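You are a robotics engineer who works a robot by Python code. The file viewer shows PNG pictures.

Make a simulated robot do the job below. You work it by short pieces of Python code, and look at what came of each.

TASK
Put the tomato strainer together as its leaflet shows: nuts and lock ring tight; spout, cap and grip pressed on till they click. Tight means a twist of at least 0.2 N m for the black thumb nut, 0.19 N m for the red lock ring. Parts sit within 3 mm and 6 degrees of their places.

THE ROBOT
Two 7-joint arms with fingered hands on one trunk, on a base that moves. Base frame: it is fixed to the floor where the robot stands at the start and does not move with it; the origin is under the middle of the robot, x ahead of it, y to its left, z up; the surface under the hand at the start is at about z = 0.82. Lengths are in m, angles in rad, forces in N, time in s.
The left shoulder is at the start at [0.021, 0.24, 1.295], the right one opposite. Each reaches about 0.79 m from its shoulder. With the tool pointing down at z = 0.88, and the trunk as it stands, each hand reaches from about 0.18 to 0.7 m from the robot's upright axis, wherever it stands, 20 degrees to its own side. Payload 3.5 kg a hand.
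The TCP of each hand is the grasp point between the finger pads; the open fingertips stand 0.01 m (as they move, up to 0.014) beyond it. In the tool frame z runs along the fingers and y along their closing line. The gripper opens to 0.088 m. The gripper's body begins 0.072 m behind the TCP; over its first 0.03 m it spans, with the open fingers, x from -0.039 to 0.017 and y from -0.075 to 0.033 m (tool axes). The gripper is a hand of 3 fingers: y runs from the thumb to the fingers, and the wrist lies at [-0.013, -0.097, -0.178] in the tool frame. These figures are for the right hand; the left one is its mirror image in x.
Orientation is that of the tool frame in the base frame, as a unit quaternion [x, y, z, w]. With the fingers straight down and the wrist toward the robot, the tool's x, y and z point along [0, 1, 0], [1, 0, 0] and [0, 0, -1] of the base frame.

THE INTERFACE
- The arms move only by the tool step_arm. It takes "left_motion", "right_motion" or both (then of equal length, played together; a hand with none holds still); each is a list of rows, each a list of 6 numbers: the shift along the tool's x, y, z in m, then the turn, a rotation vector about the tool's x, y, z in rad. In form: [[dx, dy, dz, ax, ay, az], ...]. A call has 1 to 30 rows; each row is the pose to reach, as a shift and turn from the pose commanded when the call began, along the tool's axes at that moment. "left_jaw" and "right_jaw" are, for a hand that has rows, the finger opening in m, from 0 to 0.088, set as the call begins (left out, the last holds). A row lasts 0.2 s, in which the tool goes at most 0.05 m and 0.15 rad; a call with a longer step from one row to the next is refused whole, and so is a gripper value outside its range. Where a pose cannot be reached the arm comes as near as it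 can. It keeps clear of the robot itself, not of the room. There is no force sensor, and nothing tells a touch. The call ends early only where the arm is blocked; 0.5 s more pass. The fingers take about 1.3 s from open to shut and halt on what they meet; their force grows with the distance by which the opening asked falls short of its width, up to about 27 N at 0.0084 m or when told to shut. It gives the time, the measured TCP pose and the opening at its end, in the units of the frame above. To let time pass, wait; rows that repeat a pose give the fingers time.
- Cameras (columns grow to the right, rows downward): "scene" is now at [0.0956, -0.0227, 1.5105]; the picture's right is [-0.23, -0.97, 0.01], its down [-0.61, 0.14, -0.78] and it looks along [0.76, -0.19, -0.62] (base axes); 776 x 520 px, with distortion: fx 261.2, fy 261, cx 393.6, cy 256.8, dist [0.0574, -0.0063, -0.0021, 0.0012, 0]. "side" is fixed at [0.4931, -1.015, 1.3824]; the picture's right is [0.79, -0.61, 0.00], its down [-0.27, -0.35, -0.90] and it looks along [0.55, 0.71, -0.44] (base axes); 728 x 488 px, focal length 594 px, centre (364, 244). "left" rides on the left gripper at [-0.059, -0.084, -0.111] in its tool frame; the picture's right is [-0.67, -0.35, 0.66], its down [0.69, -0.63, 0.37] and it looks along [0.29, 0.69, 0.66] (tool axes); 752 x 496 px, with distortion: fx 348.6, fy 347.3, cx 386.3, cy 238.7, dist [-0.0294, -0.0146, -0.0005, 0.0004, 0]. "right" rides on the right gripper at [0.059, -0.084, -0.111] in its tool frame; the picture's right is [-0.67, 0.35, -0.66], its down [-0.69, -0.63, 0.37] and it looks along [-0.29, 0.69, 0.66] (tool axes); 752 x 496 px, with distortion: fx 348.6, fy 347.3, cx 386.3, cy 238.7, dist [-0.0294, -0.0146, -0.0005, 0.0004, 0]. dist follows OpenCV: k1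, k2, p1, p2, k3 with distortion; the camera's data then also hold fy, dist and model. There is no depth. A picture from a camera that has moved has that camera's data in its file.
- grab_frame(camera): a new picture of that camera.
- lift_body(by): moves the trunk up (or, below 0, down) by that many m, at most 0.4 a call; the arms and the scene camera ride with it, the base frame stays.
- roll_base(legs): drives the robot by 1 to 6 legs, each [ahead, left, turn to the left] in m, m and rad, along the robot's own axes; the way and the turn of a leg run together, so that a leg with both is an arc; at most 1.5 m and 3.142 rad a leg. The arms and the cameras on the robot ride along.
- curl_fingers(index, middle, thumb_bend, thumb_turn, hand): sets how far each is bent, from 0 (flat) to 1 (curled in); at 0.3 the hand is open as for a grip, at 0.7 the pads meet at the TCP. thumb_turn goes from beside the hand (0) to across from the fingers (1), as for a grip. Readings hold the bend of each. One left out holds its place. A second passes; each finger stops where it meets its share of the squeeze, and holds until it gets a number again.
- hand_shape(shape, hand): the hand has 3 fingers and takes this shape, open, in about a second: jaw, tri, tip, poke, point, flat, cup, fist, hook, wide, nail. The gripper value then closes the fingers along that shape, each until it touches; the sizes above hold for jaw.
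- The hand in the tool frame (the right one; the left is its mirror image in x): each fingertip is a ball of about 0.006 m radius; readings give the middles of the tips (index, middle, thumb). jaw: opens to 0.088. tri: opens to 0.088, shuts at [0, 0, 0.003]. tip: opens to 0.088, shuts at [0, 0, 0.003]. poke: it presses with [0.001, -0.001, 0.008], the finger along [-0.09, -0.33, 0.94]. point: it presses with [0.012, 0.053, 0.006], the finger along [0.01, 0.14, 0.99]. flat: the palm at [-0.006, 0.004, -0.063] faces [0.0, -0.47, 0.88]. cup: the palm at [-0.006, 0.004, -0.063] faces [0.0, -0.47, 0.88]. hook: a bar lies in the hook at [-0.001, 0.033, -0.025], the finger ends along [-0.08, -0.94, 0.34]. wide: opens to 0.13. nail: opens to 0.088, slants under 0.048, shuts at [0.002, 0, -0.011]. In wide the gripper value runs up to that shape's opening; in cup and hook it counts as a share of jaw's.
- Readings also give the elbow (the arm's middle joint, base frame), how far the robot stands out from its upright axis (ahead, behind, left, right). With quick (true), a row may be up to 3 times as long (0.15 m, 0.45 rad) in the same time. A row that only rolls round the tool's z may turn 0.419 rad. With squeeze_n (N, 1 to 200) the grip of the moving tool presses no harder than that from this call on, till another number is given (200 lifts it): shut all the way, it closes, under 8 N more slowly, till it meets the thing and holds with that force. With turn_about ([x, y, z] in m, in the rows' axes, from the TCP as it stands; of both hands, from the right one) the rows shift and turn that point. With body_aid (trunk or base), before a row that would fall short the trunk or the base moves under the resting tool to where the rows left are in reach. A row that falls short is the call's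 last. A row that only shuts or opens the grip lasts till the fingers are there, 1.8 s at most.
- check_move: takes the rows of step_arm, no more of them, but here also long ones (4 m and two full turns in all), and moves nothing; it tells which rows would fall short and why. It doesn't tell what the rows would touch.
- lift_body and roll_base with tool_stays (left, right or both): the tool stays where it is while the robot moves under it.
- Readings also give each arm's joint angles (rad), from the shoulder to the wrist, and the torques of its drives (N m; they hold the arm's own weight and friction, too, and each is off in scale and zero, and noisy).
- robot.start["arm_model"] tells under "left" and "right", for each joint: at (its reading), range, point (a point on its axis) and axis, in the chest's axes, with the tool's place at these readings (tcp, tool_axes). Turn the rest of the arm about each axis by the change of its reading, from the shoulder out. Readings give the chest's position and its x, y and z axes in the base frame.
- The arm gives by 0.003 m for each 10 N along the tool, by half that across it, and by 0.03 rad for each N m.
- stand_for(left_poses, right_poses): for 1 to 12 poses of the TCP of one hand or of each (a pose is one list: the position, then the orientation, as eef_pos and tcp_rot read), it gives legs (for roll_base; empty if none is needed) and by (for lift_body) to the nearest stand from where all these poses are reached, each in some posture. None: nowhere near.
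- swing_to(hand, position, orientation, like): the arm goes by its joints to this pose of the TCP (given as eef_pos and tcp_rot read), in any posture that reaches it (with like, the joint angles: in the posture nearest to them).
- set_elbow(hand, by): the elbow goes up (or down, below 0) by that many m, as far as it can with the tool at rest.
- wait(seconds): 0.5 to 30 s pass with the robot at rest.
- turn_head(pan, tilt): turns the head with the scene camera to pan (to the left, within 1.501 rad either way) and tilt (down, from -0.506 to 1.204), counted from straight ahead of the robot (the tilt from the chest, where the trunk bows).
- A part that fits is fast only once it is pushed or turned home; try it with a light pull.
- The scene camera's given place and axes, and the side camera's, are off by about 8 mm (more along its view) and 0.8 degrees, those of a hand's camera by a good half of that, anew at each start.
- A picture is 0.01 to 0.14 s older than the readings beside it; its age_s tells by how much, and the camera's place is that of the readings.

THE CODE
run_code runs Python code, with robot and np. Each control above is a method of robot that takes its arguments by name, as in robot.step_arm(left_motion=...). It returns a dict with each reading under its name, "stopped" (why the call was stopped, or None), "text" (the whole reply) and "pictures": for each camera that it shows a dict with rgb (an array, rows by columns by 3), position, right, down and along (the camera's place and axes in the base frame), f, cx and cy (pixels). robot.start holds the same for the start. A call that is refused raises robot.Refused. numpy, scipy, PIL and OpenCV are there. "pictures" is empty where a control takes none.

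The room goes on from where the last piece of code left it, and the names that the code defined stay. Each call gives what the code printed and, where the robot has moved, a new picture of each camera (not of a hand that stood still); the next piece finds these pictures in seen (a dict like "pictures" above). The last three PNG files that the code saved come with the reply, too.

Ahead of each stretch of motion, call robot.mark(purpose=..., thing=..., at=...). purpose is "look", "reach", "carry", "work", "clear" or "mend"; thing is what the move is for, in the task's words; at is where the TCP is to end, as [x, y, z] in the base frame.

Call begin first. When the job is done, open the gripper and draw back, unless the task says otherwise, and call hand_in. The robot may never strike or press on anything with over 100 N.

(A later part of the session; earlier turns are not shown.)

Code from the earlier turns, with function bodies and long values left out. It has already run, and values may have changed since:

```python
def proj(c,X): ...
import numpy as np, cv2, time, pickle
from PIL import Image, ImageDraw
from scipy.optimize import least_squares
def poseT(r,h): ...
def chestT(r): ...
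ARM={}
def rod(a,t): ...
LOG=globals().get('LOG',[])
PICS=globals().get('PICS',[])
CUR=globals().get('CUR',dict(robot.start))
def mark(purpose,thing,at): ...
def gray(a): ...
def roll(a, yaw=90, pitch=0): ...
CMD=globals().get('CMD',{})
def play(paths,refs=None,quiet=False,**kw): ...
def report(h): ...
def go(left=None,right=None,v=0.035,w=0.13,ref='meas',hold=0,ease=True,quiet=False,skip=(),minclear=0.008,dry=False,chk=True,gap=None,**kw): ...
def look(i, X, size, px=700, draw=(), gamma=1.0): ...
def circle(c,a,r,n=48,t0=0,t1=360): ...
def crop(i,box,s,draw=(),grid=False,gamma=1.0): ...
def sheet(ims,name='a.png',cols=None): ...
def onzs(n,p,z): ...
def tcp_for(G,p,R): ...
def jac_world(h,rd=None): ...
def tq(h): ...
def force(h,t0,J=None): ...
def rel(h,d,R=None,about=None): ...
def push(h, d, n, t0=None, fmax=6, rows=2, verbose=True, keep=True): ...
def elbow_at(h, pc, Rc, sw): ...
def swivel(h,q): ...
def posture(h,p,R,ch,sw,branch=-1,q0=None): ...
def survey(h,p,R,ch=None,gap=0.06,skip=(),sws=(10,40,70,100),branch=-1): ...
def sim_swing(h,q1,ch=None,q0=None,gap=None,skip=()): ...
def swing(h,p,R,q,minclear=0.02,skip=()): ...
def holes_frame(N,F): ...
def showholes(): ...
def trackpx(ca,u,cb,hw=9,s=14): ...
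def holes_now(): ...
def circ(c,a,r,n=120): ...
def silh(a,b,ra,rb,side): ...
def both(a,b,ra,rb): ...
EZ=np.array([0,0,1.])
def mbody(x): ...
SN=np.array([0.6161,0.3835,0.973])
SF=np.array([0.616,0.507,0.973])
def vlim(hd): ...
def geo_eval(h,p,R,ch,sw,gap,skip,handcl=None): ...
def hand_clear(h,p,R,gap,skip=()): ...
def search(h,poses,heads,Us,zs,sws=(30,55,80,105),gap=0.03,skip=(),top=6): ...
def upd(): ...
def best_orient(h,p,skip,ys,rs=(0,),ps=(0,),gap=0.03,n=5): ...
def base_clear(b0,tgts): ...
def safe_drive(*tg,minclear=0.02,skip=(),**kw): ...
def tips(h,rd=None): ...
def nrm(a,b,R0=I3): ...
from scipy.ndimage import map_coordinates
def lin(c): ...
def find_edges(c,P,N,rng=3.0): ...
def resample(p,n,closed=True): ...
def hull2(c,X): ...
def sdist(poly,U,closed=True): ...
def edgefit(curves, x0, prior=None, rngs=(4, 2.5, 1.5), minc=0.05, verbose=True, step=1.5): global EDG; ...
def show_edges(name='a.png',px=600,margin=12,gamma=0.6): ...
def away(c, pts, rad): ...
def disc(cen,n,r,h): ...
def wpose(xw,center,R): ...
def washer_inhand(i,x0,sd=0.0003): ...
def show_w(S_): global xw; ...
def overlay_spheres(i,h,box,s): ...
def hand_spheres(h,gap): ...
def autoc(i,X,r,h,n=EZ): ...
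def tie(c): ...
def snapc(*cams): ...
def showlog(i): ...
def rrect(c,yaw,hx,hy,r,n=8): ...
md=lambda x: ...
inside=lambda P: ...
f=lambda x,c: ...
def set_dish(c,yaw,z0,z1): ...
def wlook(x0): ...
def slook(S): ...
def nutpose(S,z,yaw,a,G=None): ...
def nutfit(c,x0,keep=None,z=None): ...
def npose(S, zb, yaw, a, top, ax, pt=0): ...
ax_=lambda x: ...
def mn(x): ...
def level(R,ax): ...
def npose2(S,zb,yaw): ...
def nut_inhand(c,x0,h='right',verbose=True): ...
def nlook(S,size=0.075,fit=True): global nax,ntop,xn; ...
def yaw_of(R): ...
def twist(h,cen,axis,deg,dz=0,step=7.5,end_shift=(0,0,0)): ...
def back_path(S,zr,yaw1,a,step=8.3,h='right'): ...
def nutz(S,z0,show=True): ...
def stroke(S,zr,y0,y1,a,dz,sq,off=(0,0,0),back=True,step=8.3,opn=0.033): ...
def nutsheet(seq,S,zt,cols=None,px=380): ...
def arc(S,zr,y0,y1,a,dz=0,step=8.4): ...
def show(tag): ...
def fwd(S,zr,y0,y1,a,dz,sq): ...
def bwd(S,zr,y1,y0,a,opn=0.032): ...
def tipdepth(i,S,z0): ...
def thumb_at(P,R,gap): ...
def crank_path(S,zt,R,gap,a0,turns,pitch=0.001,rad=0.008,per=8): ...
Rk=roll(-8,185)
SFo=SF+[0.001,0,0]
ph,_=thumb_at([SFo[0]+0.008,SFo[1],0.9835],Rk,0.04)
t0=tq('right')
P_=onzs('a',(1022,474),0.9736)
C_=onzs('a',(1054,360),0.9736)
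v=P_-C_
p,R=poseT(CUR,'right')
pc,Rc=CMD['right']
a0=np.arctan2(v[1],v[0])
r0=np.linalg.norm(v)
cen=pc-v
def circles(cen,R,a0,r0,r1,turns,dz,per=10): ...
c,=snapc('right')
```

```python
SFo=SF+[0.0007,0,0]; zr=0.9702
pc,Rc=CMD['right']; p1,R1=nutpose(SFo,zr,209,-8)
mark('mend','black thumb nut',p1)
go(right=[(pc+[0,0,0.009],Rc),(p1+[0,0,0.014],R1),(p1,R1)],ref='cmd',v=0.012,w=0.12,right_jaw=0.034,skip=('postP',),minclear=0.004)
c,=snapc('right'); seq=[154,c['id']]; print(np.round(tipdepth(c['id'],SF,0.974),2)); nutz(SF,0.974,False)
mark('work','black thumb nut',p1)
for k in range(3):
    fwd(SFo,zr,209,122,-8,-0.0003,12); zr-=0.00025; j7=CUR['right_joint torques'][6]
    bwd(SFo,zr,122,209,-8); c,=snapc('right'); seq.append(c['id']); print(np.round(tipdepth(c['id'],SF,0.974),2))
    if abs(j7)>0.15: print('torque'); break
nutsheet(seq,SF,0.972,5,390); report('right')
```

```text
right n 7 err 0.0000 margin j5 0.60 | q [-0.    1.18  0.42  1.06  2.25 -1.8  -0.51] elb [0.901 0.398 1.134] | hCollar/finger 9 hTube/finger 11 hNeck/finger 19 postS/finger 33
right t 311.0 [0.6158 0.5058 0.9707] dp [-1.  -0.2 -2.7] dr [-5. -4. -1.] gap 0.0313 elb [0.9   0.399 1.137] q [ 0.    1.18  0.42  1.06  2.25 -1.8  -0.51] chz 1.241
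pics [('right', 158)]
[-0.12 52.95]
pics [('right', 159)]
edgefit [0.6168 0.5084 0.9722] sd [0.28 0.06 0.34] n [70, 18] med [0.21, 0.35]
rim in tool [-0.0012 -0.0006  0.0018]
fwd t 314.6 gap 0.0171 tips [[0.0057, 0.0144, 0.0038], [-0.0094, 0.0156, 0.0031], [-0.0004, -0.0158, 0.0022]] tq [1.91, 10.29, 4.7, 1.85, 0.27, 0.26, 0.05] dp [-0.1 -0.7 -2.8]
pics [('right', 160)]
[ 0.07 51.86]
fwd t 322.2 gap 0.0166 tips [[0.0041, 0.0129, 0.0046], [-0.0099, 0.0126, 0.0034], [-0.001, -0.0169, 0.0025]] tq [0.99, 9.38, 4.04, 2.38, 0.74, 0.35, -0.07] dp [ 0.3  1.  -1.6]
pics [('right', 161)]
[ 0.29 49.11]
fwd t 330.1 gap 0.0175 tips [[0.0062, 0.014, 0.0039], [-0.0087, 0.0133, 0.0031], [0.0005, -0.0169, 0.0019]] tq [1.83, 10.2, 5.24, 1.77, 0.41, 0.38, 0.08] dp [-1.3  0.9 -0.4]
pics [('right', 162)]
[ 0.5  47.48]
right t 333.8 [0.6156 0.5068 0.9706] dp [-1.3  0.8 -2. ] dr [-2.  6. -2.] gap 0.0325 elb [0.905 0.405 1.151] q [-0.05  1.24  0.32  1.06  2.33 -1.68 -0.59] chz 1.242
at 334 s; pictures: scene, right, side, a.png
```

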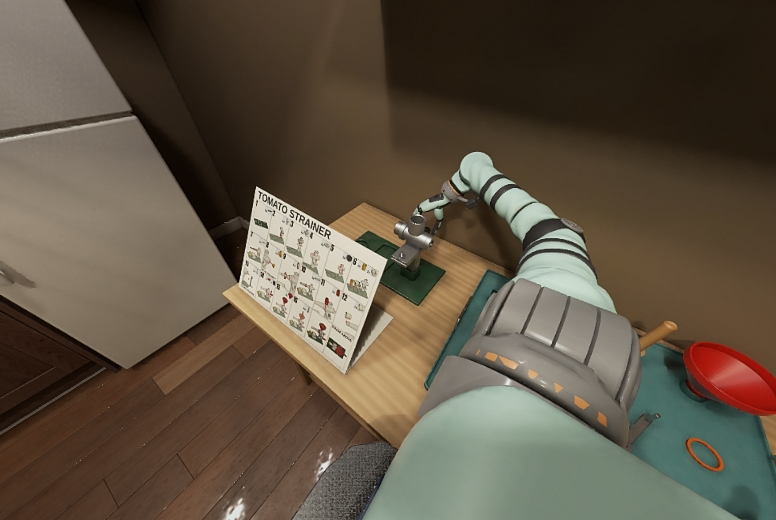

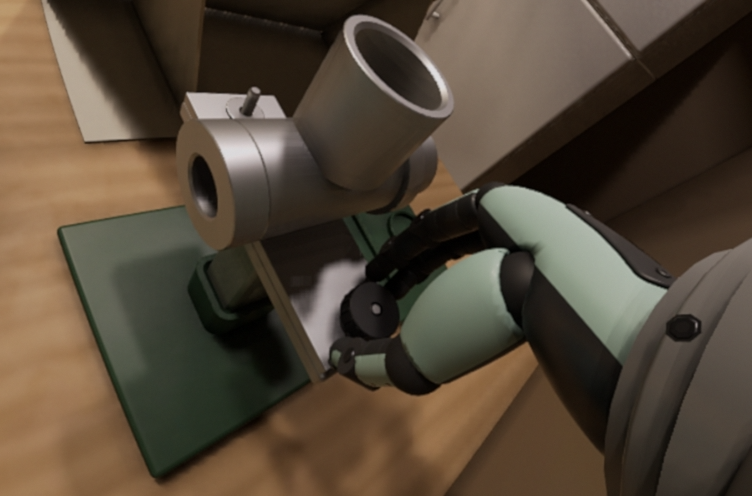

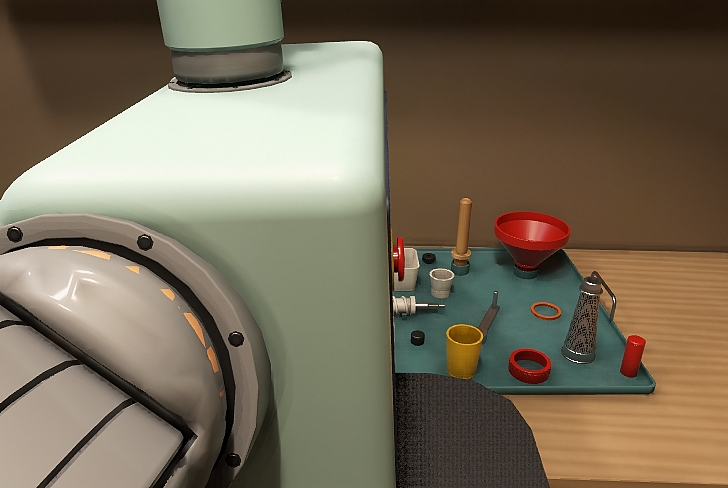

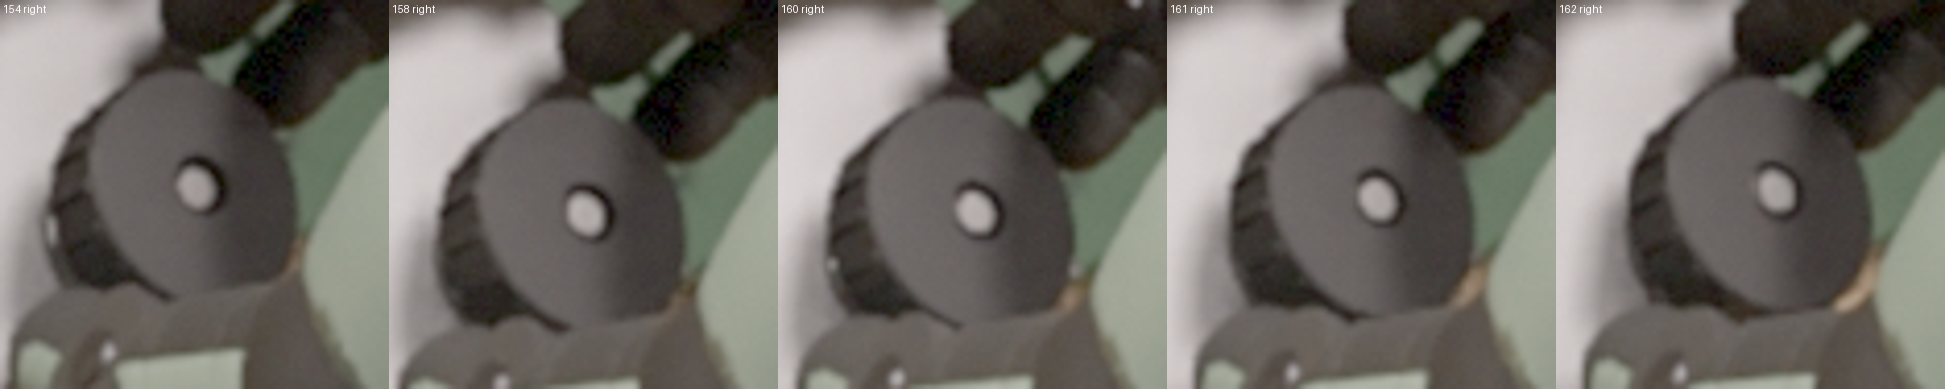

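```python
seq=[162]; last=0.5; zr=0.9697
for k in range(5):
    fwd(SFo,zr,209,122,-8,-0.00025,12); zr-=0.00025; j7=CUR['right_joint torques'][6]
    bwd(SFo,zr,122,209,-8); c,=snapc('right'); seq.append(c['id']); d=tipdepth(c['id'],SF,0.972)[0]; print(round(d,2))
    if abs(j7)>0.15 or d-last<0.12: print('stop'); break
    last=d
nutsheet(seq,SF,0.972,3,500); report('right')
```

```text
fwd t 337.5 gap 0.0173 tips [[0.0054, 0.0128, 0.0041], [-0.0087, 0.0143, 0.003], [0.0006, -0.0161, 0.0022]] tq [0.62, 9.72, 5.41, 0.92, 0.24, 0.07, -0.01] dp [-1.  -1.4 -0.8]
pics [('right', 163)]
0.92
fwd t 345.6 gap 0.0167 tips [[0.0063, 0.0112, 0.0031], [-0.0093, 0.0142, 0.0043], [-0.0024, -0.0174, 0.0019]] tq [1.14, 9.13, 5.23, 0.62, 0.29, -0.02, 0.09] dp [-1.4  0.  -1.5]
pics [('right', 164)]
0.78
stop
right t 349.4 [0.6162 0.506  0.9708] dp [-0.6  0.  -1.6] dr [-6. -1.  3.] gap 0.0329 elb [0.91  0.411 1.166] q [-0.08  1.31  0.24  1.06  2.42 -1.62 -0.62] chz 1.239
at 349 s; pictures: scene, side, a.png
```

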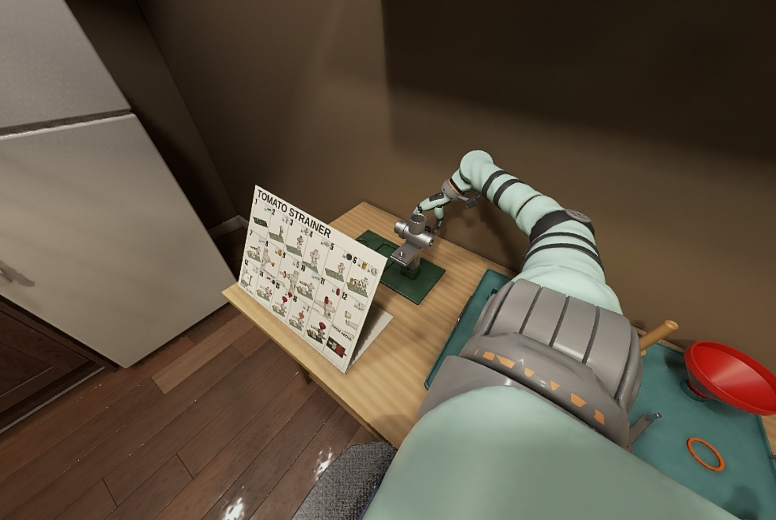

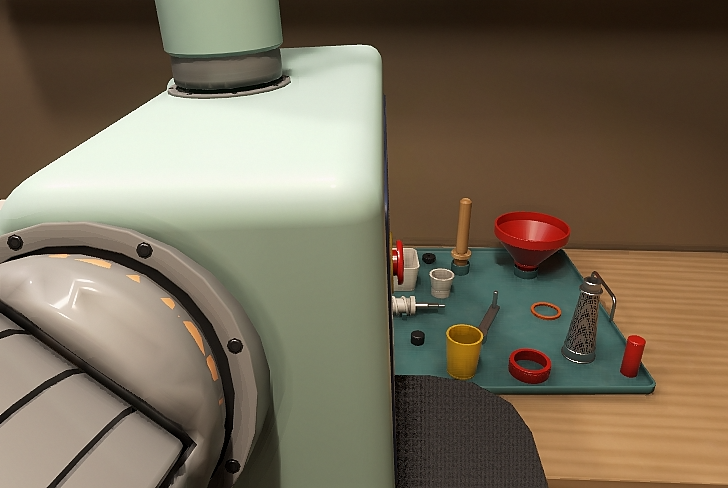

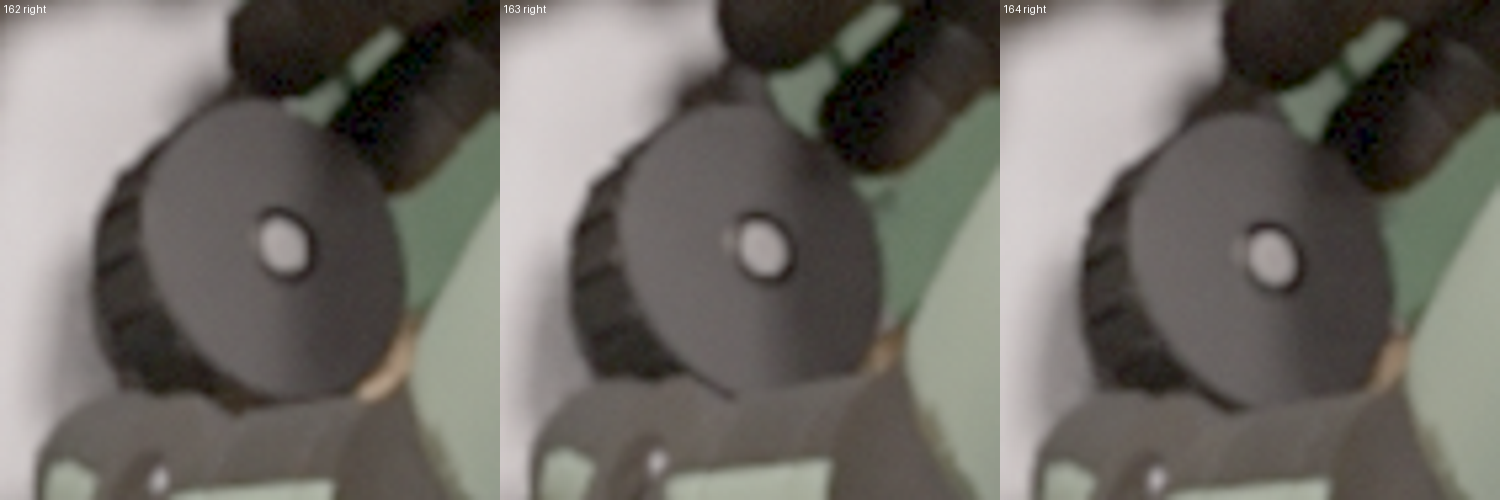

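```python
zr=0.9694
play({'right':[nutpose(SFo,zr,209,-8)]*3},quiet=True,right_jaw=0.0,squeeze_n=15); show('grip')
c1,=snapc('right')
play({'right':arc(SFo,zr,209,179,-8)},quiet=True); show('fwd')
c2,=snapc('right')
sheet([crop(i,(325,265,425,365),8,gamma=0.45) for i in(c1['id'],c2['id'])],'a.png')
```

```text
grip t 351.1 gap 0.0186 tips [[0.005, 0.0127, 0.0027], [-0.0095, 0.0126, 0.0027], [-0.0007, -0.0173, 0.0017]] tq [2.92, 13.57, 4.62, 1.3, 0.52, 0.16, 0.04] dp [-1.3 -0.5 -1.7]
pics [('right', 165)]
fwd t 352.5 gap 0.0174 tips [[0.005, 0.0127, 0.0027], [-0.0099, 0.0145, 0.0035], [-0.0039, -0.017, 0.0018]] tq [1.91, 11.12, 5.55, 0.08, 0.37, 0.35, 0.11] dp [ 0.5 -0.8 -1.9]
pics [('right', 166)]
at 353 s; pictures: scene, right, side, a.png
```

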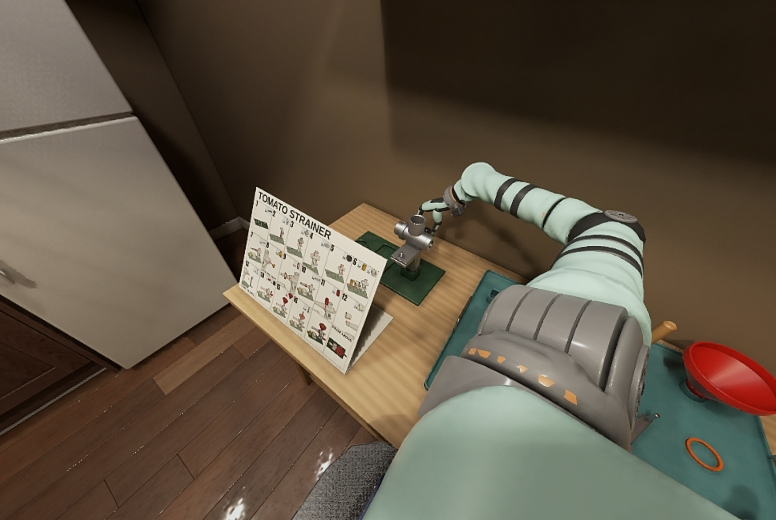

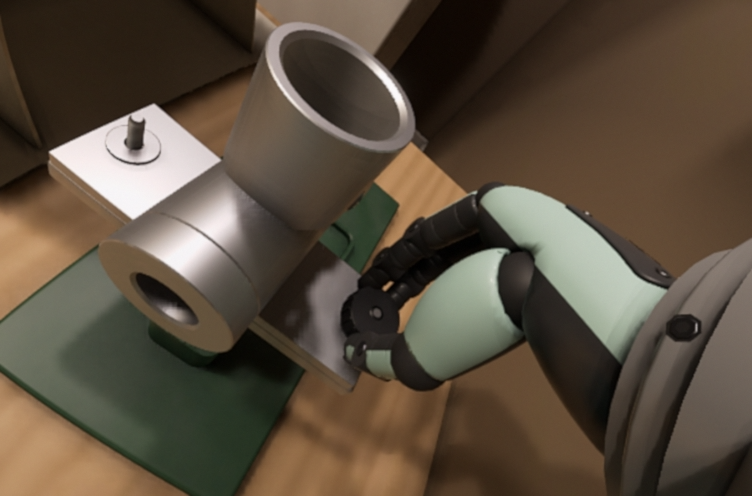

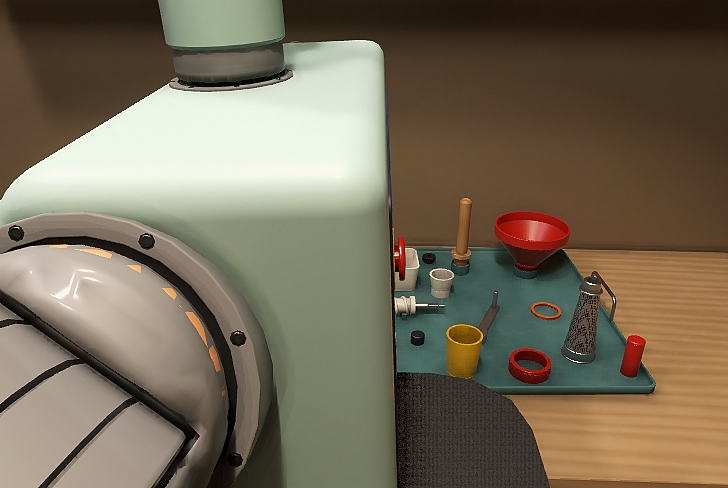

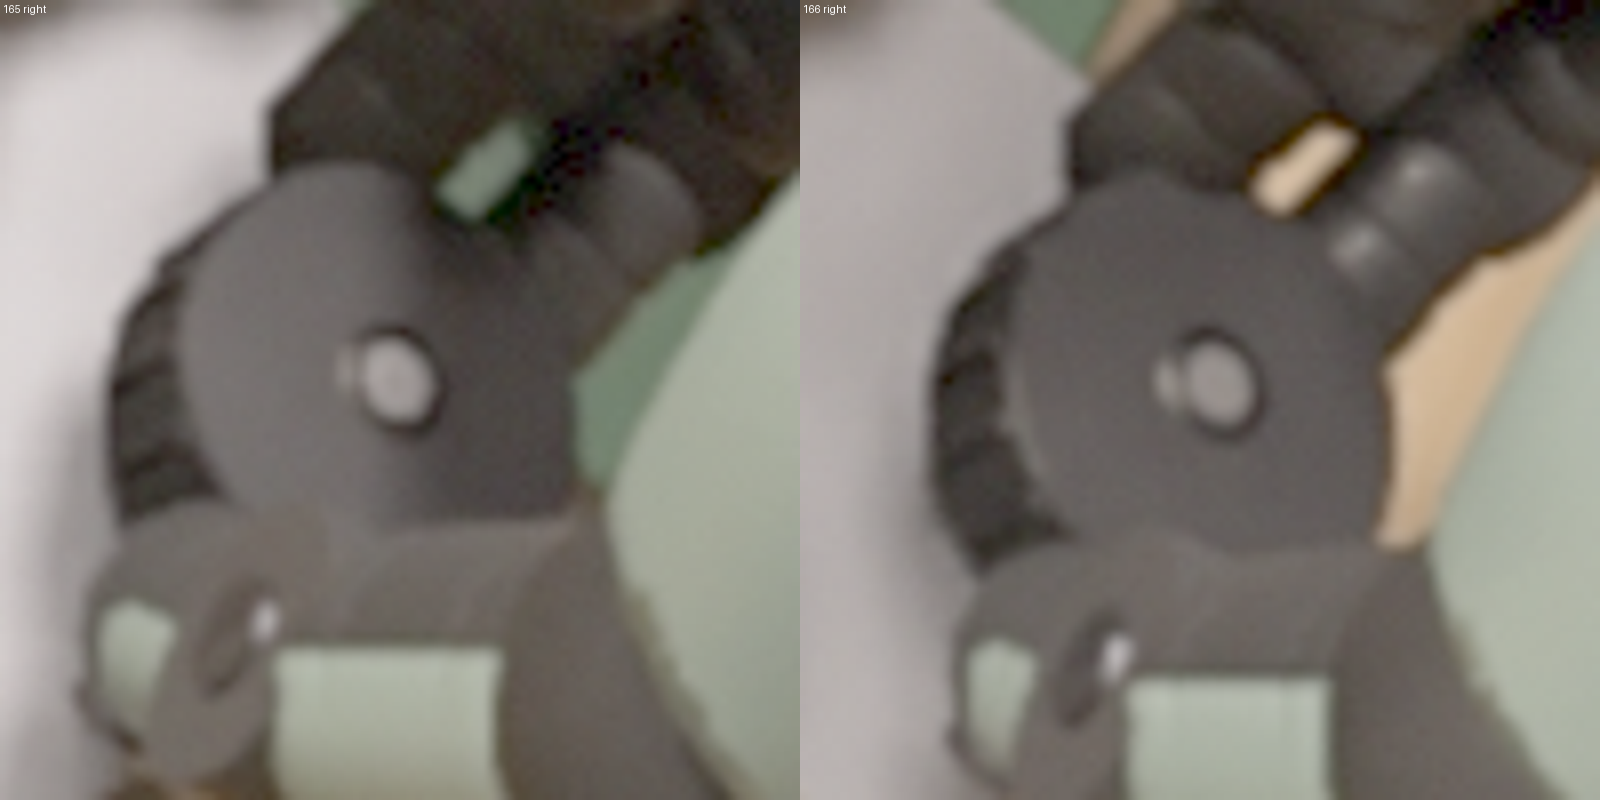

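```python
src='''
def link_frames(h,q):
    A=ARM[h]; R=np.eye(3); t=np.zeros(3); pts=[];axs=[];Rs=[]
    for i in range(7):
        pts.append(R@A['pt'][i]+t); axs.append(R@A['ax'][i])
        Ri=rod(A['ax'][i],q[i]-A['q0'][i]); t=t+R@(A['pt'][i]-Ri@A['pt'][i]); R=R@Ri; Rs.append(R)
    return np.array(pts),np.array(axs),Rs
def grav_reg(h,rd):
    q=np.array(rd[h+'_joint angles']); C=chestT(rd)[1]; gz=C.T@EZ*9.81; pts,axs,Rs=link_frames(h,q); Y=np.zeros((7,28))
    for i in range(7):
        for j in range(i,7):
            Y[i,4*j]=axs[i]@np.cross(pts[j]-pts[i],gz)
            for k in range(3): Y[i,4*j+1+k]=axs[i]@np.cross(Rs[j][:,k]*0.1,gz)
    return Y
GM=globals().get('GM',{})
def fit_grav(h,rds):
    Y=np.array([grav_reg(h,r) for r in rds]); T=np.array([r[h+'_joint torques'] for r in rds]); sg=np.array([.5,.5,.3,.3,.15,.15,.05])
    def res(x): return np.r_[(((Y@x[:28])*(1+x[28:35])+x[35:42]-T)/sg).ravel(),x[:28]/3,x[28:35]/0.05,x[35:]/(2*sg)]
    s=least_squares(res,np.zeros(42),loss='soft_l1'); x=s.x; E=T-((Y@x[:28])*(1+x[28:35])+x[35:42]); sd=1.48*np.median(np.abs(E),axis=0)
    GM[h]=(x,sd); print(h,len(rds),'sd',np.round(sd,3),'scale',np.round(x[28:35],3)); return E
def ext_tq(h,rd=None):
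    rd=rd or CUR; x,sd=GM[h]; return (np.array(rd[h+'_joint torques'])-x[35:42])/(1+x[28:35])-grav_reg(h,rd)@x[:28]
def wrench(h,rd=None,at=None,e0=0,free=(0,1,2,3,4,5),cov=False):
    # force and torque that the hand puts on things (table frame), about the point at
    rd=rd or CUR; J=jac_world(h,rd); sd=GM[h][1]
    if at is not None:
        d=np.array(at)-poseT(rd,h)[0]; J=J.copy(); J[:3]+=np.cross(J[3:].T,d).T
    A=J.T/sd[:,None]; pr=np.array([1/50 if k in free else 1/0.5 for k in range(3)]+[1/2 if k in free else 1/0.05 for k in range(3,6)])
    H=A.T@A+np.diag(pr**2); w=np.linalg.solve(H,A.T@((ext_tq(h,rd)-e0)/sd))
    return (w,np.sqrt(np.diag(np.linalg.inv(H)))) if cov else w
'''
open('lib16.py','w').write(src); exec(src)
for h in('right','left'):
    rds=[];last=None
    for n,kw,r in LOG:
        if h+'_joint torques' in r and r[h+'_joint torques']!=last:
            last=r[h+'_joint torques']
            if r[h+'_finger_gap']>0.0265 and (r[h+'_finger_gap']>0.06 or h=='right' and r['t']>85) or r[h+'_shape']=='nail': rds.append(r)
    E=fit_grav(h,rds)
nc=np.r_[SF[:2],0.968]
for n,kw,r in LOG[-24:]:
    w,s=wrench('right',r,nc,free=(0,1,2,5),cov=True); print(r['t'],r['right_finger_gap'],round(yaw_of(poseT(r,'right')[1])),np.round(w[:3],1),np.round(w[3:],2),r['right_fingertips'][2][0])
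print(s)
```

```text
right 109 sd [0.445 0.494 0.243 0.342 0.07  0.089 0.04 ] scale [-0.    -0.07   0.012  0.028 -0.007  0.009  0.001]
left 177 sd [0.267 0.435 0.095 0.117 0.009 0.011 0.015] scale [ 0.011  0.014  0.019 -0.117  0.    -0.     0.   ]
283.3 0.0176 122 [ 3.7 -1.8  0.8] [ 0.01 -0.   -0.1 ] 0.0013
287.1 0.0332 209 [0.2 0.  0.4] [ 0.   -0.   -0.02] 0.0005
290.9 0.0179 122 [ 2.4 -1.6  1. ] [ 0.02 -0.01 -0.08] 0.0008
294.9 0.033 209 [-0.5 -0.3 -0. ] [-0.01  0.   -0.03] -0.0002
299.2 0.0179 122 [ 1.2 -2.1 -0.6] [-0.   -0.01  0.01] 0.0002
303.0 0.0318 209 [-0.   0.2  0.7] [-0.   -0.    0.06] 0.0005
304.9 0.0388 185 [ 0.2 -0.4 -1.9] [-0.   -0.01  0.09] 0.0003
305.6 0.0402 185 [ 0.5 -1.7 -5.2] [-0.   -0.01  0.01] -0.0004
306.1 0.0402 185 [ 1.  -1.7 -5. ] [-0.    0.   -0.02] -0.0004
306.7 0.0394 185 [ 0.3 -2.5 -9.2] [-0.01 -0.   -0.01] -0.0008
309.2 0.0372 185 [ 4.4 -0.  -5.1] [-0.01 -0.    0.05] -0.0036
311.0 0.0313 209 [0.1 0.5 0.7] [ 0.    0.   -0.08] -0.0003
314.6 0.0171 122 [-0.4 -1.6 -0.6] [-0.01 -0.01 -0.  ] -0.0004
318.5 0.0303 209 [0.  0.4 0.8] [-0.   -0.   -0.01] 0.0002
322.2 0.0166 122 [ 0.6 -4.1 -1.5] [-0.01 -0.    0.12] -0.001
326.0 0.0326 209 [0.2 0.1 0.2] [ 0.02 -0.01 -0.04] -0.0002
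330.1 0.0175 122 [ 0.2 -3.   0.7] [-0.01 -0.   -0.03] 0.0005
333.8 0.0325 209 [-0.2 -0.   0.4] [ 0.   -0.01 -0.01] 0.0003
337.5 0.0173 122 [ 2.3 -2.3  1.5] [-0.01  0.    0.01] 0.0006
341.5 0.0323 209 [-0.1  0.3  0.3] [ 0.01 -0.   -0.08] -0.0012
345.6 0.0167 122 [ 3.  -2.8  2.2] [ 0.   -0.   -0.13] -0.0024
349.4 0.0329 209 [-0.4 -0.2 -0.1] [ 0.   -0.01  0.01] -0.0003
351.1 0.0186 209 [ 0.4 -0.3  0.9] [-0.    0.    0.02] -0.0007
352.5 0.0174 180 [-0.   0.1  0.7] [-0.01  0.   -0.09] -0.0039
[0.8591 0.4712 0.8468 0.0493 0.0492 0.0589]
at 353 s; pictures: none, as the robot has not moved
```

```python
def showw(tag,at):
    w=wrench('right',None,at,free=(0,1,2,5)); print(tag,'t %.1f'%CUR['t'],'yaw %.0f'%yaw_of(poseT(CUR,'right')[1]),'gap',CUR['right_finger_gap'],'tips',CUR['right_fingertips'],'F',np.round(w[:3],1),'Tz %.2f'%w[5],'j7',CUR['right_joint torques'][6]); return w
play({'right':[CMD['right']]+arc(SFo,zr,179,165,-8,step=5)},quiet=True,squeeze_n=24); w=showw('fwd',nc)
c3,=snapc('right')
sheet([crop(i,(325,265,425,365),8,gamma=0.45) for i in(c2['id'],c3['id'])],'a.png')
```

```text
fwd t 354.0 yaw 165 gap 0.0156 tips [[0.0042, 0.0112, 0.0028], [-0.0092, 0.0128, 0.0032], [0.0035, -0.0153, 0.0017]] F [0.7 2.  2. ] Tz -0.12 j7 0.08
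pics [('right', 167)]
at 354 s; pictures: scene, right, side, a.png
```

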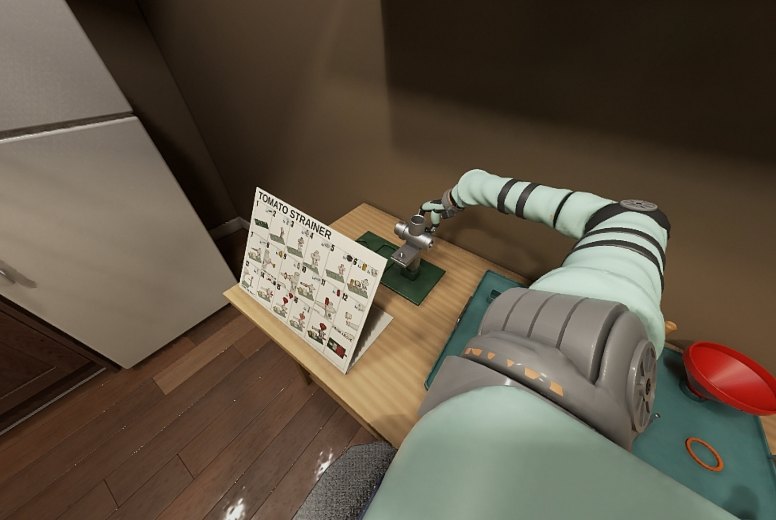

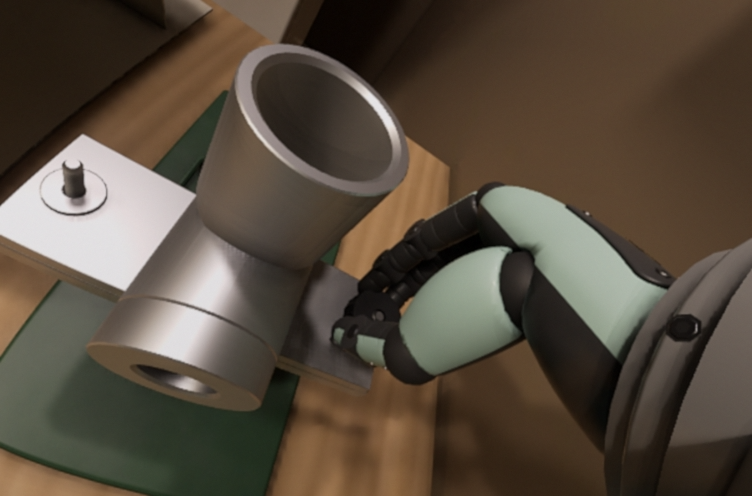

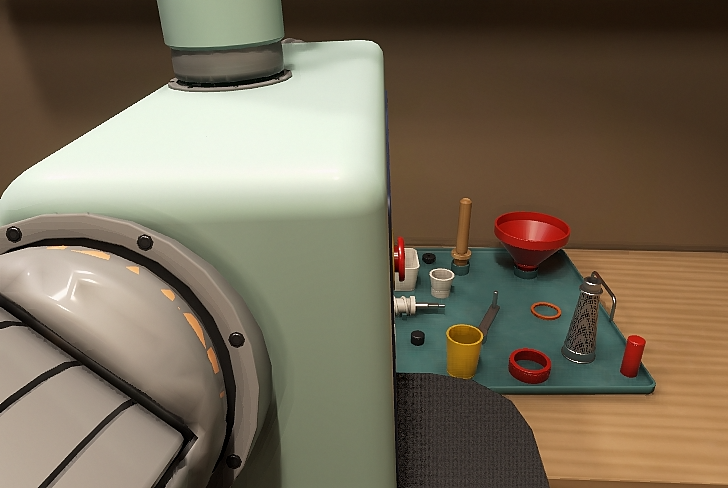

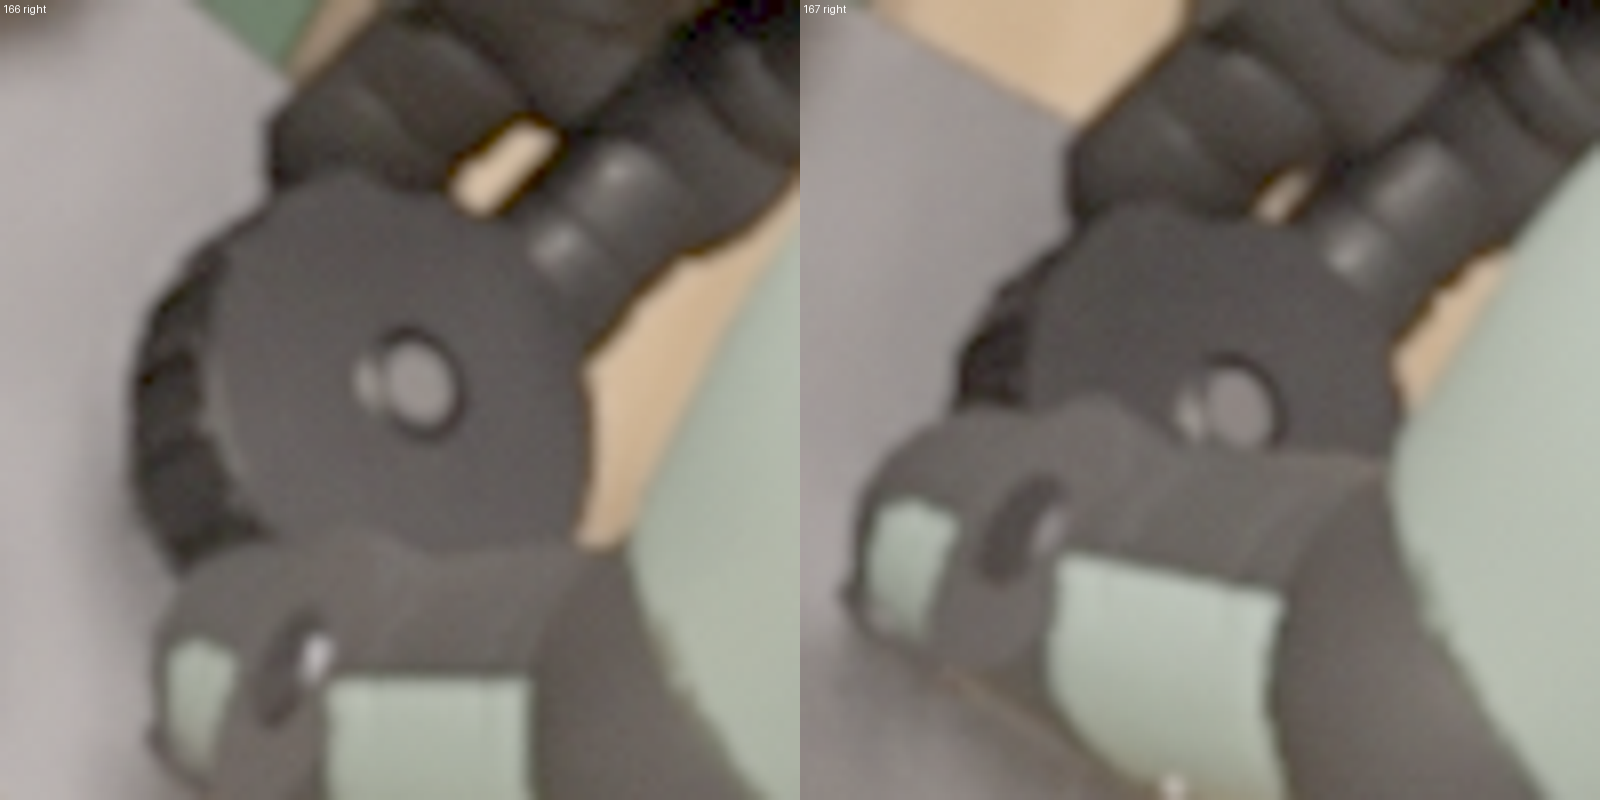

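```python
play({'right':arc(SFo,zr,165,145,-8,step=6)},quiet=True); w=showw('fwd',nc)
if w[5]>-0.33:
    play({'right':arc(SFo,zr,145,124,-8,step=6)},quiet=True); w=showw('fwd',nc)
```

```text
fwd t 355.5 yaw 145 gap 0.013 tips [[0.0037, 0.0057, 0.0011], [-0.0097, 0.0131, 0.0031], [0.006, -0.0085, 0.0002]] F [16.6  8.8  6.6] Tz -0.13 j7 -0.4
fwd t 357.3 yaw 124 gap 0.0022 tips [[0.0056, 0.0011, 0.0013], [-0.0057, 0.0102, 0.0053], [0.0101, 0.0058, -0.0042]] F [20.7 -2.7  1.7] Tz -0.08 j7 -0.49
at 357 s; pictures: scene, right, side
```

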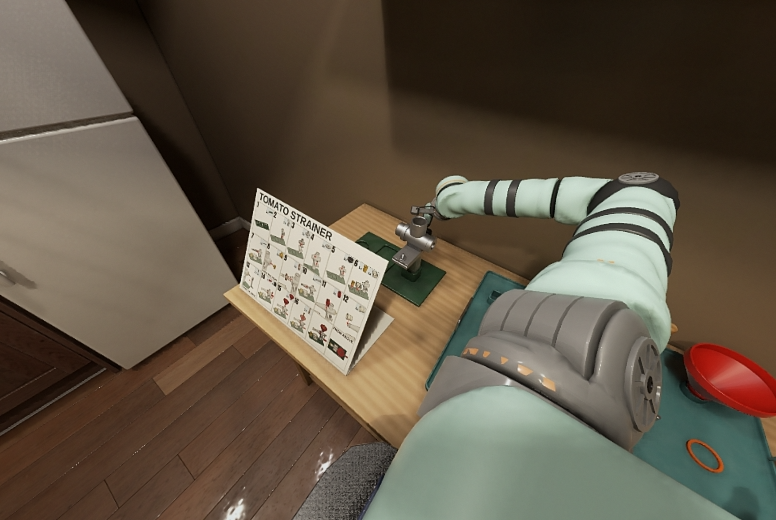

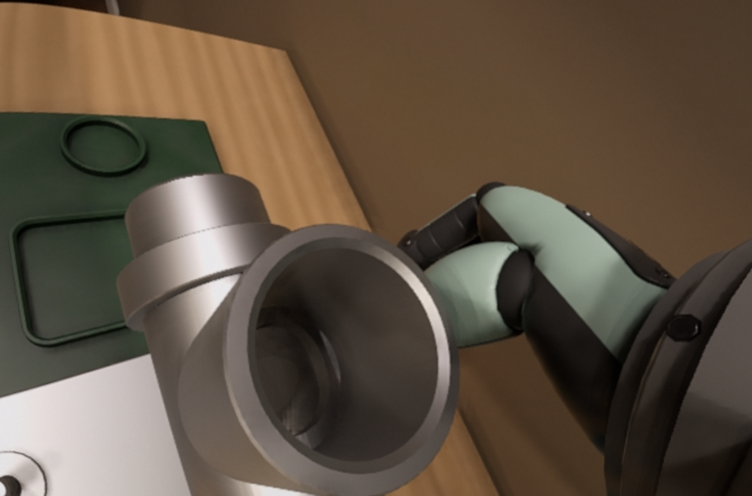

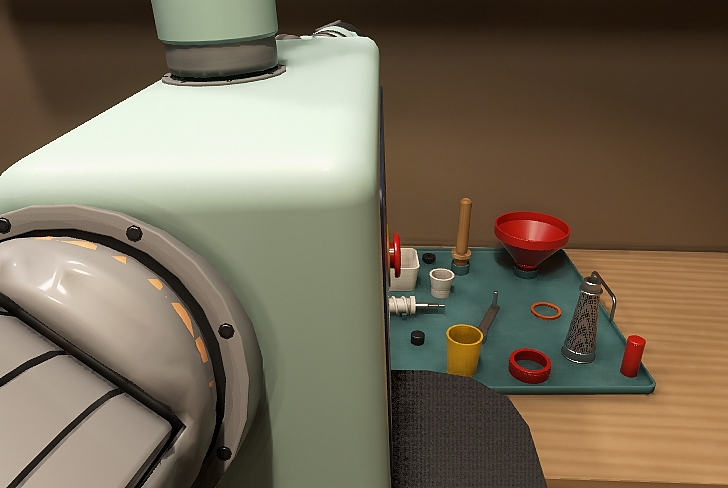

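```python
mark('mend','black thumb nut',nutpose(SFo,zr,200,-8)[0])
play({'right':[CMD['right']]*2},quiet=True,right_jaw=0.033,squeeze_n=15); w=showw('open',nc)
if np.linalg.norm(w[:3])<6:
    play({'right':arc(SFo,zr,124,205,-8)}); w=showw('back',nc)
    c,=snapc('right'); print(tipdepth(c['id'],SF,0.972))
    sheet([look(i,np.r_[SF[:2],0.972],0.05,600,gamma=0.45,draw=[circle(SF,EZ,0.0028)]) for i in(164,c['id'])]+[look(c,SN-[0,0,0.008],0.05,600,draw=[circle(SN,EZ,0.0028)],gamma=0.8)],'a.png')
```

```text
open t 359.0 yaw 124 gap 0.0333 tips [[0.0046, 0.0229, 0.0031], [-0.0101, 0.0225, 0.0031], [0.0004, -0.0245, 0.0032]] F [-1.   0.7 -0.2] Tz -0.02 j7 0.07
right t 361.6 [0.6159 0.5064 0.9698] dp [-0.8  0.5 -2.8] dr [-3.  2. -3.] gap 0.0332 elb [0.921 0.409 1.174] q [-0.13  1.32  0.22  1.1   2.4  -1.5  -0.61] chz 1.246
back t 361.6 yaw 205 gap 0.0332 tips [[0.0046, 0.0229, 0.0031], [-0.0101, 0.0225, 0.0031], [0.0006, -0.0233, 0.003]] F [0.3 0.3 0.9] Tz 0.01 j7 0.02
pics [('right', 168)]
(0.8073196368308962, np.float64(48.109375))
at 362 s; pictures: scene, right, side, a.png
```

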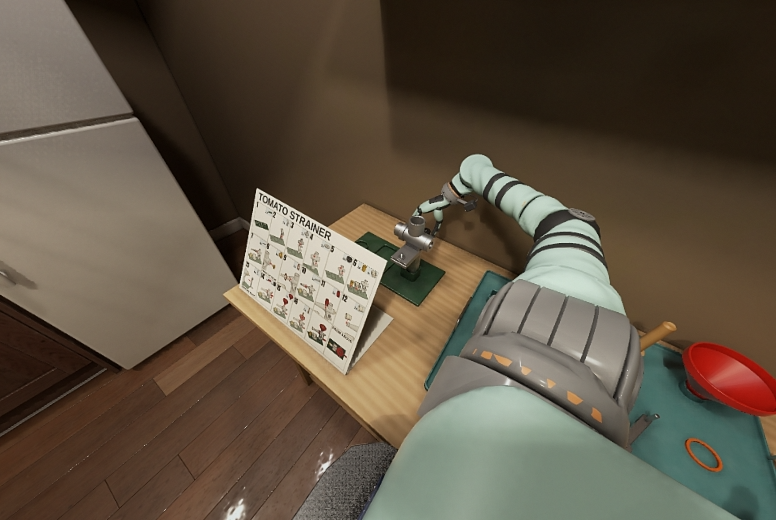

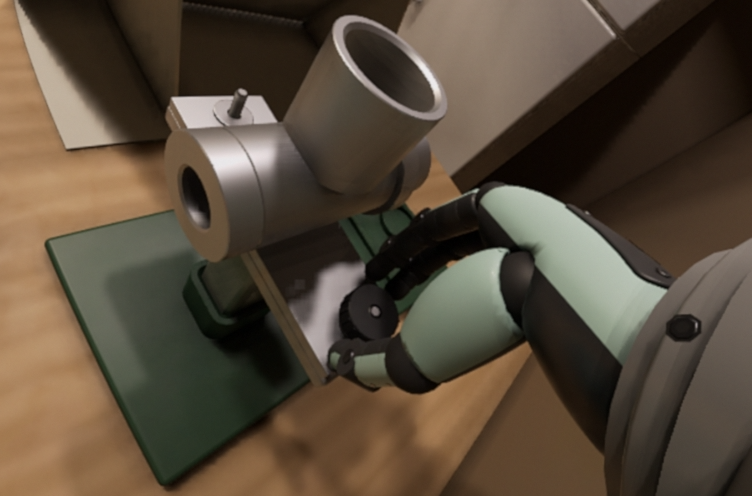

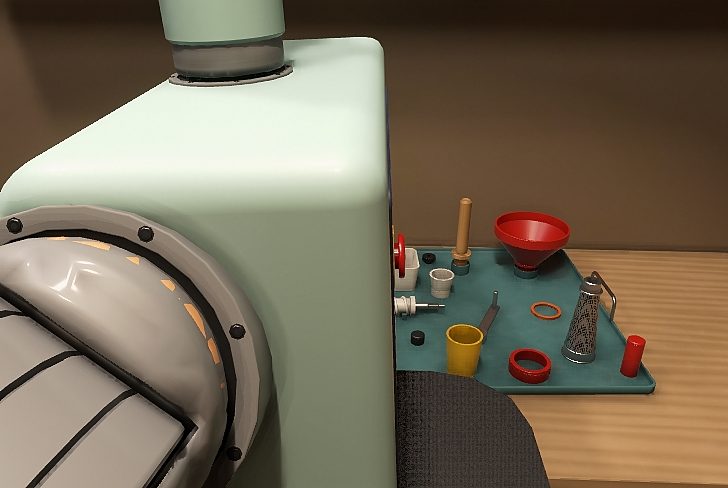

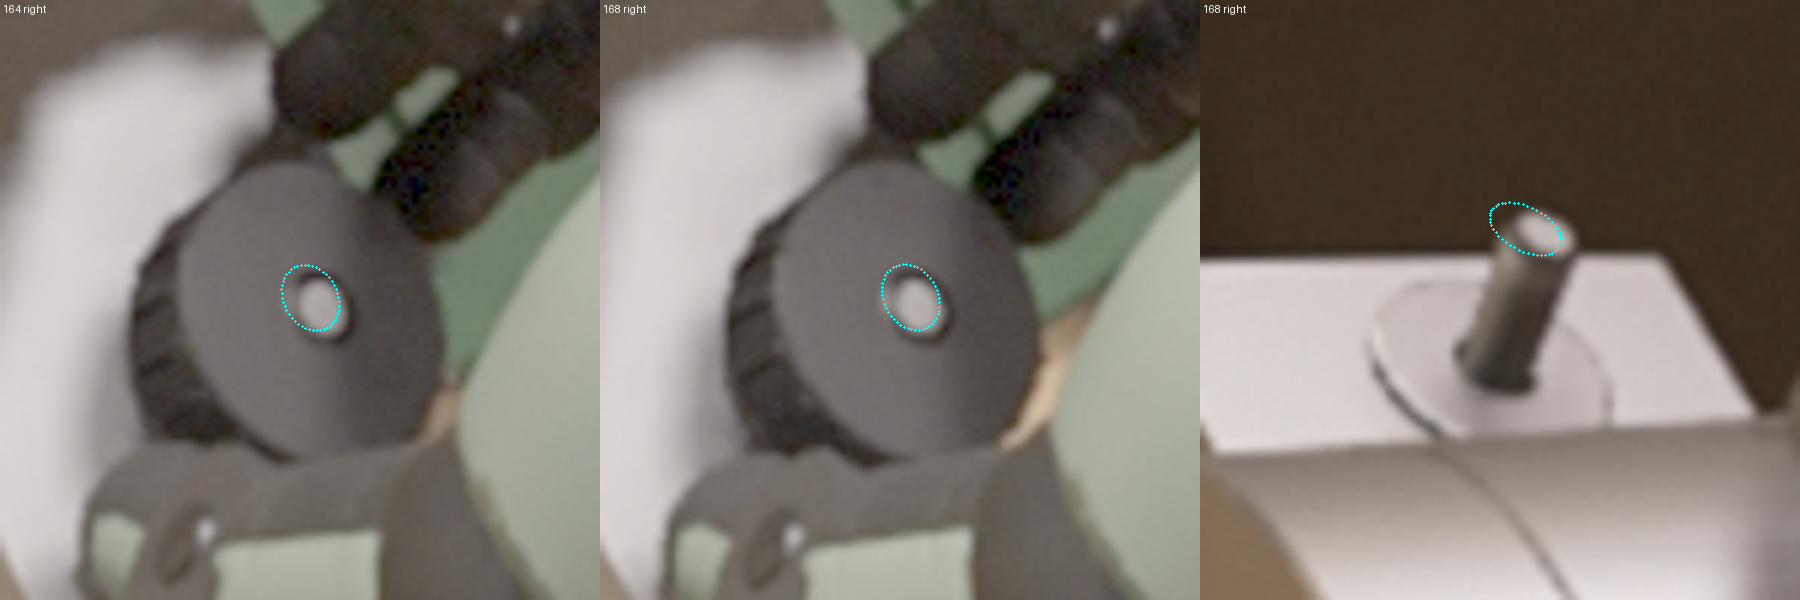

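```python
def knurl(i,S,z0,N=18,ylim=16,ret=False):
    c=PICS[i]; top=lambda x:np.array([x[0],x[1],x[2]])
    u0=proj(c,np.r_[S[:2],z0]); k=lambda P:(P[:,1]<u0[1]+ylim)&((P[:,0]<u0[0]-14)|(P[:,1]>u0[1]-6))
    x=edgefit([(i,lambda x,c:hull2(c,disc(top(x),EZ,0.0131,0.008)),k),(i,lambda x,c:proj(c,circle(top(x)+[0,0,0.0008],EZ,0.0021,24)),None)],[S[0],S[1],z0],prior=[.001,.001,.001],rngs=(4,2,1.5),minc=0.03,verbose=False)
    a0=np.degrees(np.arctan2(*(c['position']-x)[[1,0]])); ang=np.arange(-70,71,1.0)+a0; G=gray(c['rgb']); rows=[]
    for dz in np.arange(0.0015,0.0071,0.0005):
        P=x+np.c_[0.0128*np.cos(np.radians(ang)),0.0128*np.sin(np.radians(ang)),-dz*np.ones(len(ang))]; u=proj(c,P)
        rows.append(map_coordinates(G,[u[:,1],u[:,0]],order=3))
    return ang,np.array(rows)
ims=[]
ids=[160,161,162,163,164,165,166,168]
H=Image.new('RGB',(1500,len(ids)*70)); D=ImageDraw.Draw(H)
for k,i in enumerate(ids):
    ang,I=knurl(i,SF,0.9723); I=np.clip((I/np.percentile(I,60))**1.2*150,0,255).astype(np.uint8)
    H.paste(Image.fromarray(I).resize((len(ang)*7,60),Image.BICUBIC),(int((ang[0]+120)*7),k*70)); D.text((5,k*70+20),str(i),fill='yellow')
for a in range(-120,100,20): D.line([((a+120)*7,0),((a+120)*7,len(ids)*70)],fill='cyan'); D.text(((a+120)*7+3,60),str(a),fill='cyan')
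H.save('a.png')
```

```text
at 362 s; pictures: a.png
```

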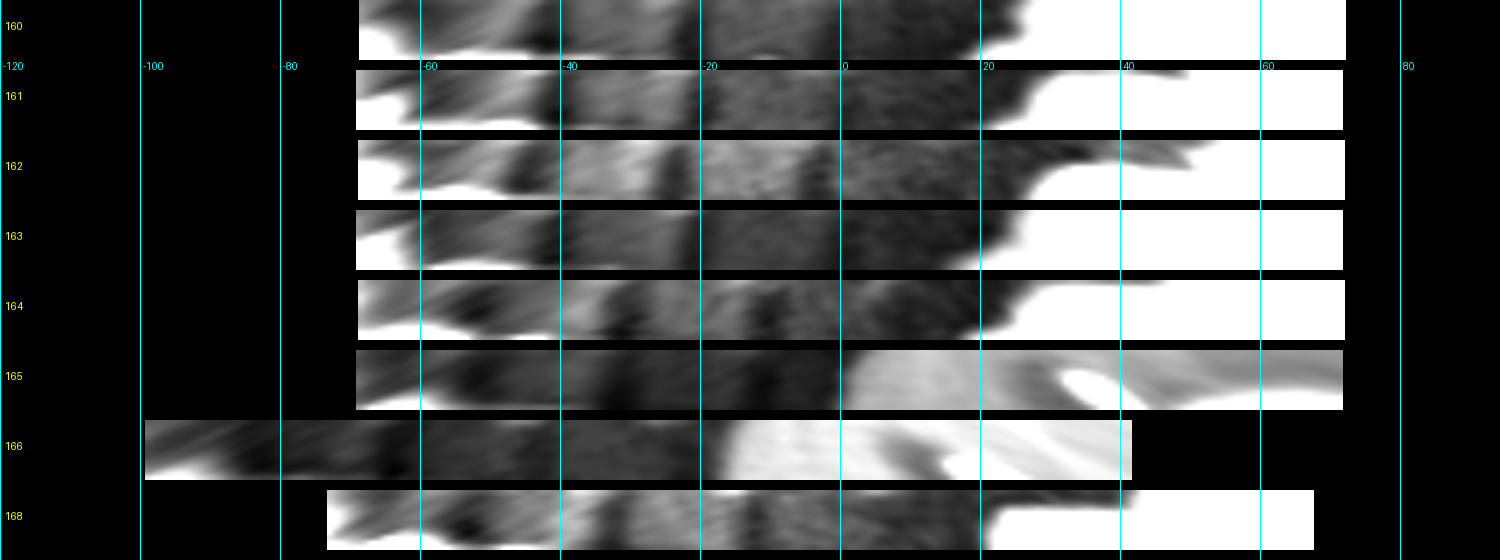

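```python
def knurlsheet(ids,S,z0,name='a.png',a_lo=-120):
    H=Image.new('RGB',(1500,len(ids)*70)); D=ImageDraw.Draw(H)
    for k,i in enumerate(ids):
        ang,I=knurl(i,S,z0); I=np.clip((I/np.percentile(I,45))**1.3*130,0,255).astype(np.uint8)
        H.paste(Image.fromarray(I).resize((len(ang)*7,60),Image.BICUBIC),(int((ang[0]-a_lo)*7),k*70)); D.text((5,k*70+20),str(i),fill='yellow')
    for a in range(a_lo,a_lo+220,20): D.line([((a-a_lo)*7,0),((a-a_lo)*7,len(ids)*70)],fill='cyan'); D.text(((a-a_lo)*7+3,60),str(a),fill='cyan')
    H.save(name)
mark('work','black thumb nut',nutpose(SFo,zr,185,-8)[0])
zr=0.9700; SFo=SF+[0.0007,-0.0005,0]; ids=[168]
play({'right':[nutpose(SFo,zr,205,-8)]*2+arc(SFo,zr,205,188,-8)},quiet=True,right_jaw=0.0,squeeze_n=18); w=showw('fwd',nc)
c,=snapc('right'); ids.append(c['id'])
if np.linalg.norm(w[:3])<8 and abs(CUR['right_fingertips'][2][0])<0.0045:
    play({'right':arc(SFo,zr,188,172,-8)},quiet=True); w=showw('fwd',nc)
    c,=snapc('right'); ids.append(c['id'])
knurlsheet(ids,SF,0.9722)
sheet([crop(i,(325,265,425,365),6,gamma=0.45) for i in ids],'b.png')
```

```text
fwd t 364.0 yaw 188 gap 0.0154 tips [[0.0059, 0.0108, 0.003], [-0.0105, 0.0155, 0.0041], [-0.0036, -0.0158, 0.002]] F [-1.2  2.9  3.3] Tz -0.12 j7 0.08
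pics [('right', 169)]
fwd t 365.1 yaw 173 gap 0.0151 tips [[0.0041, 0.0116, 0.0021], [-0.0096, 0.0154, 0.0045], [-0.0036, -0.0158, 0.002]] F [-0.3  4.2  3.8] Tz -0.35 j7 0.23
pics [('right', 170)]
at 365 s; pictures: scene, right, side, a.png, b.png
```

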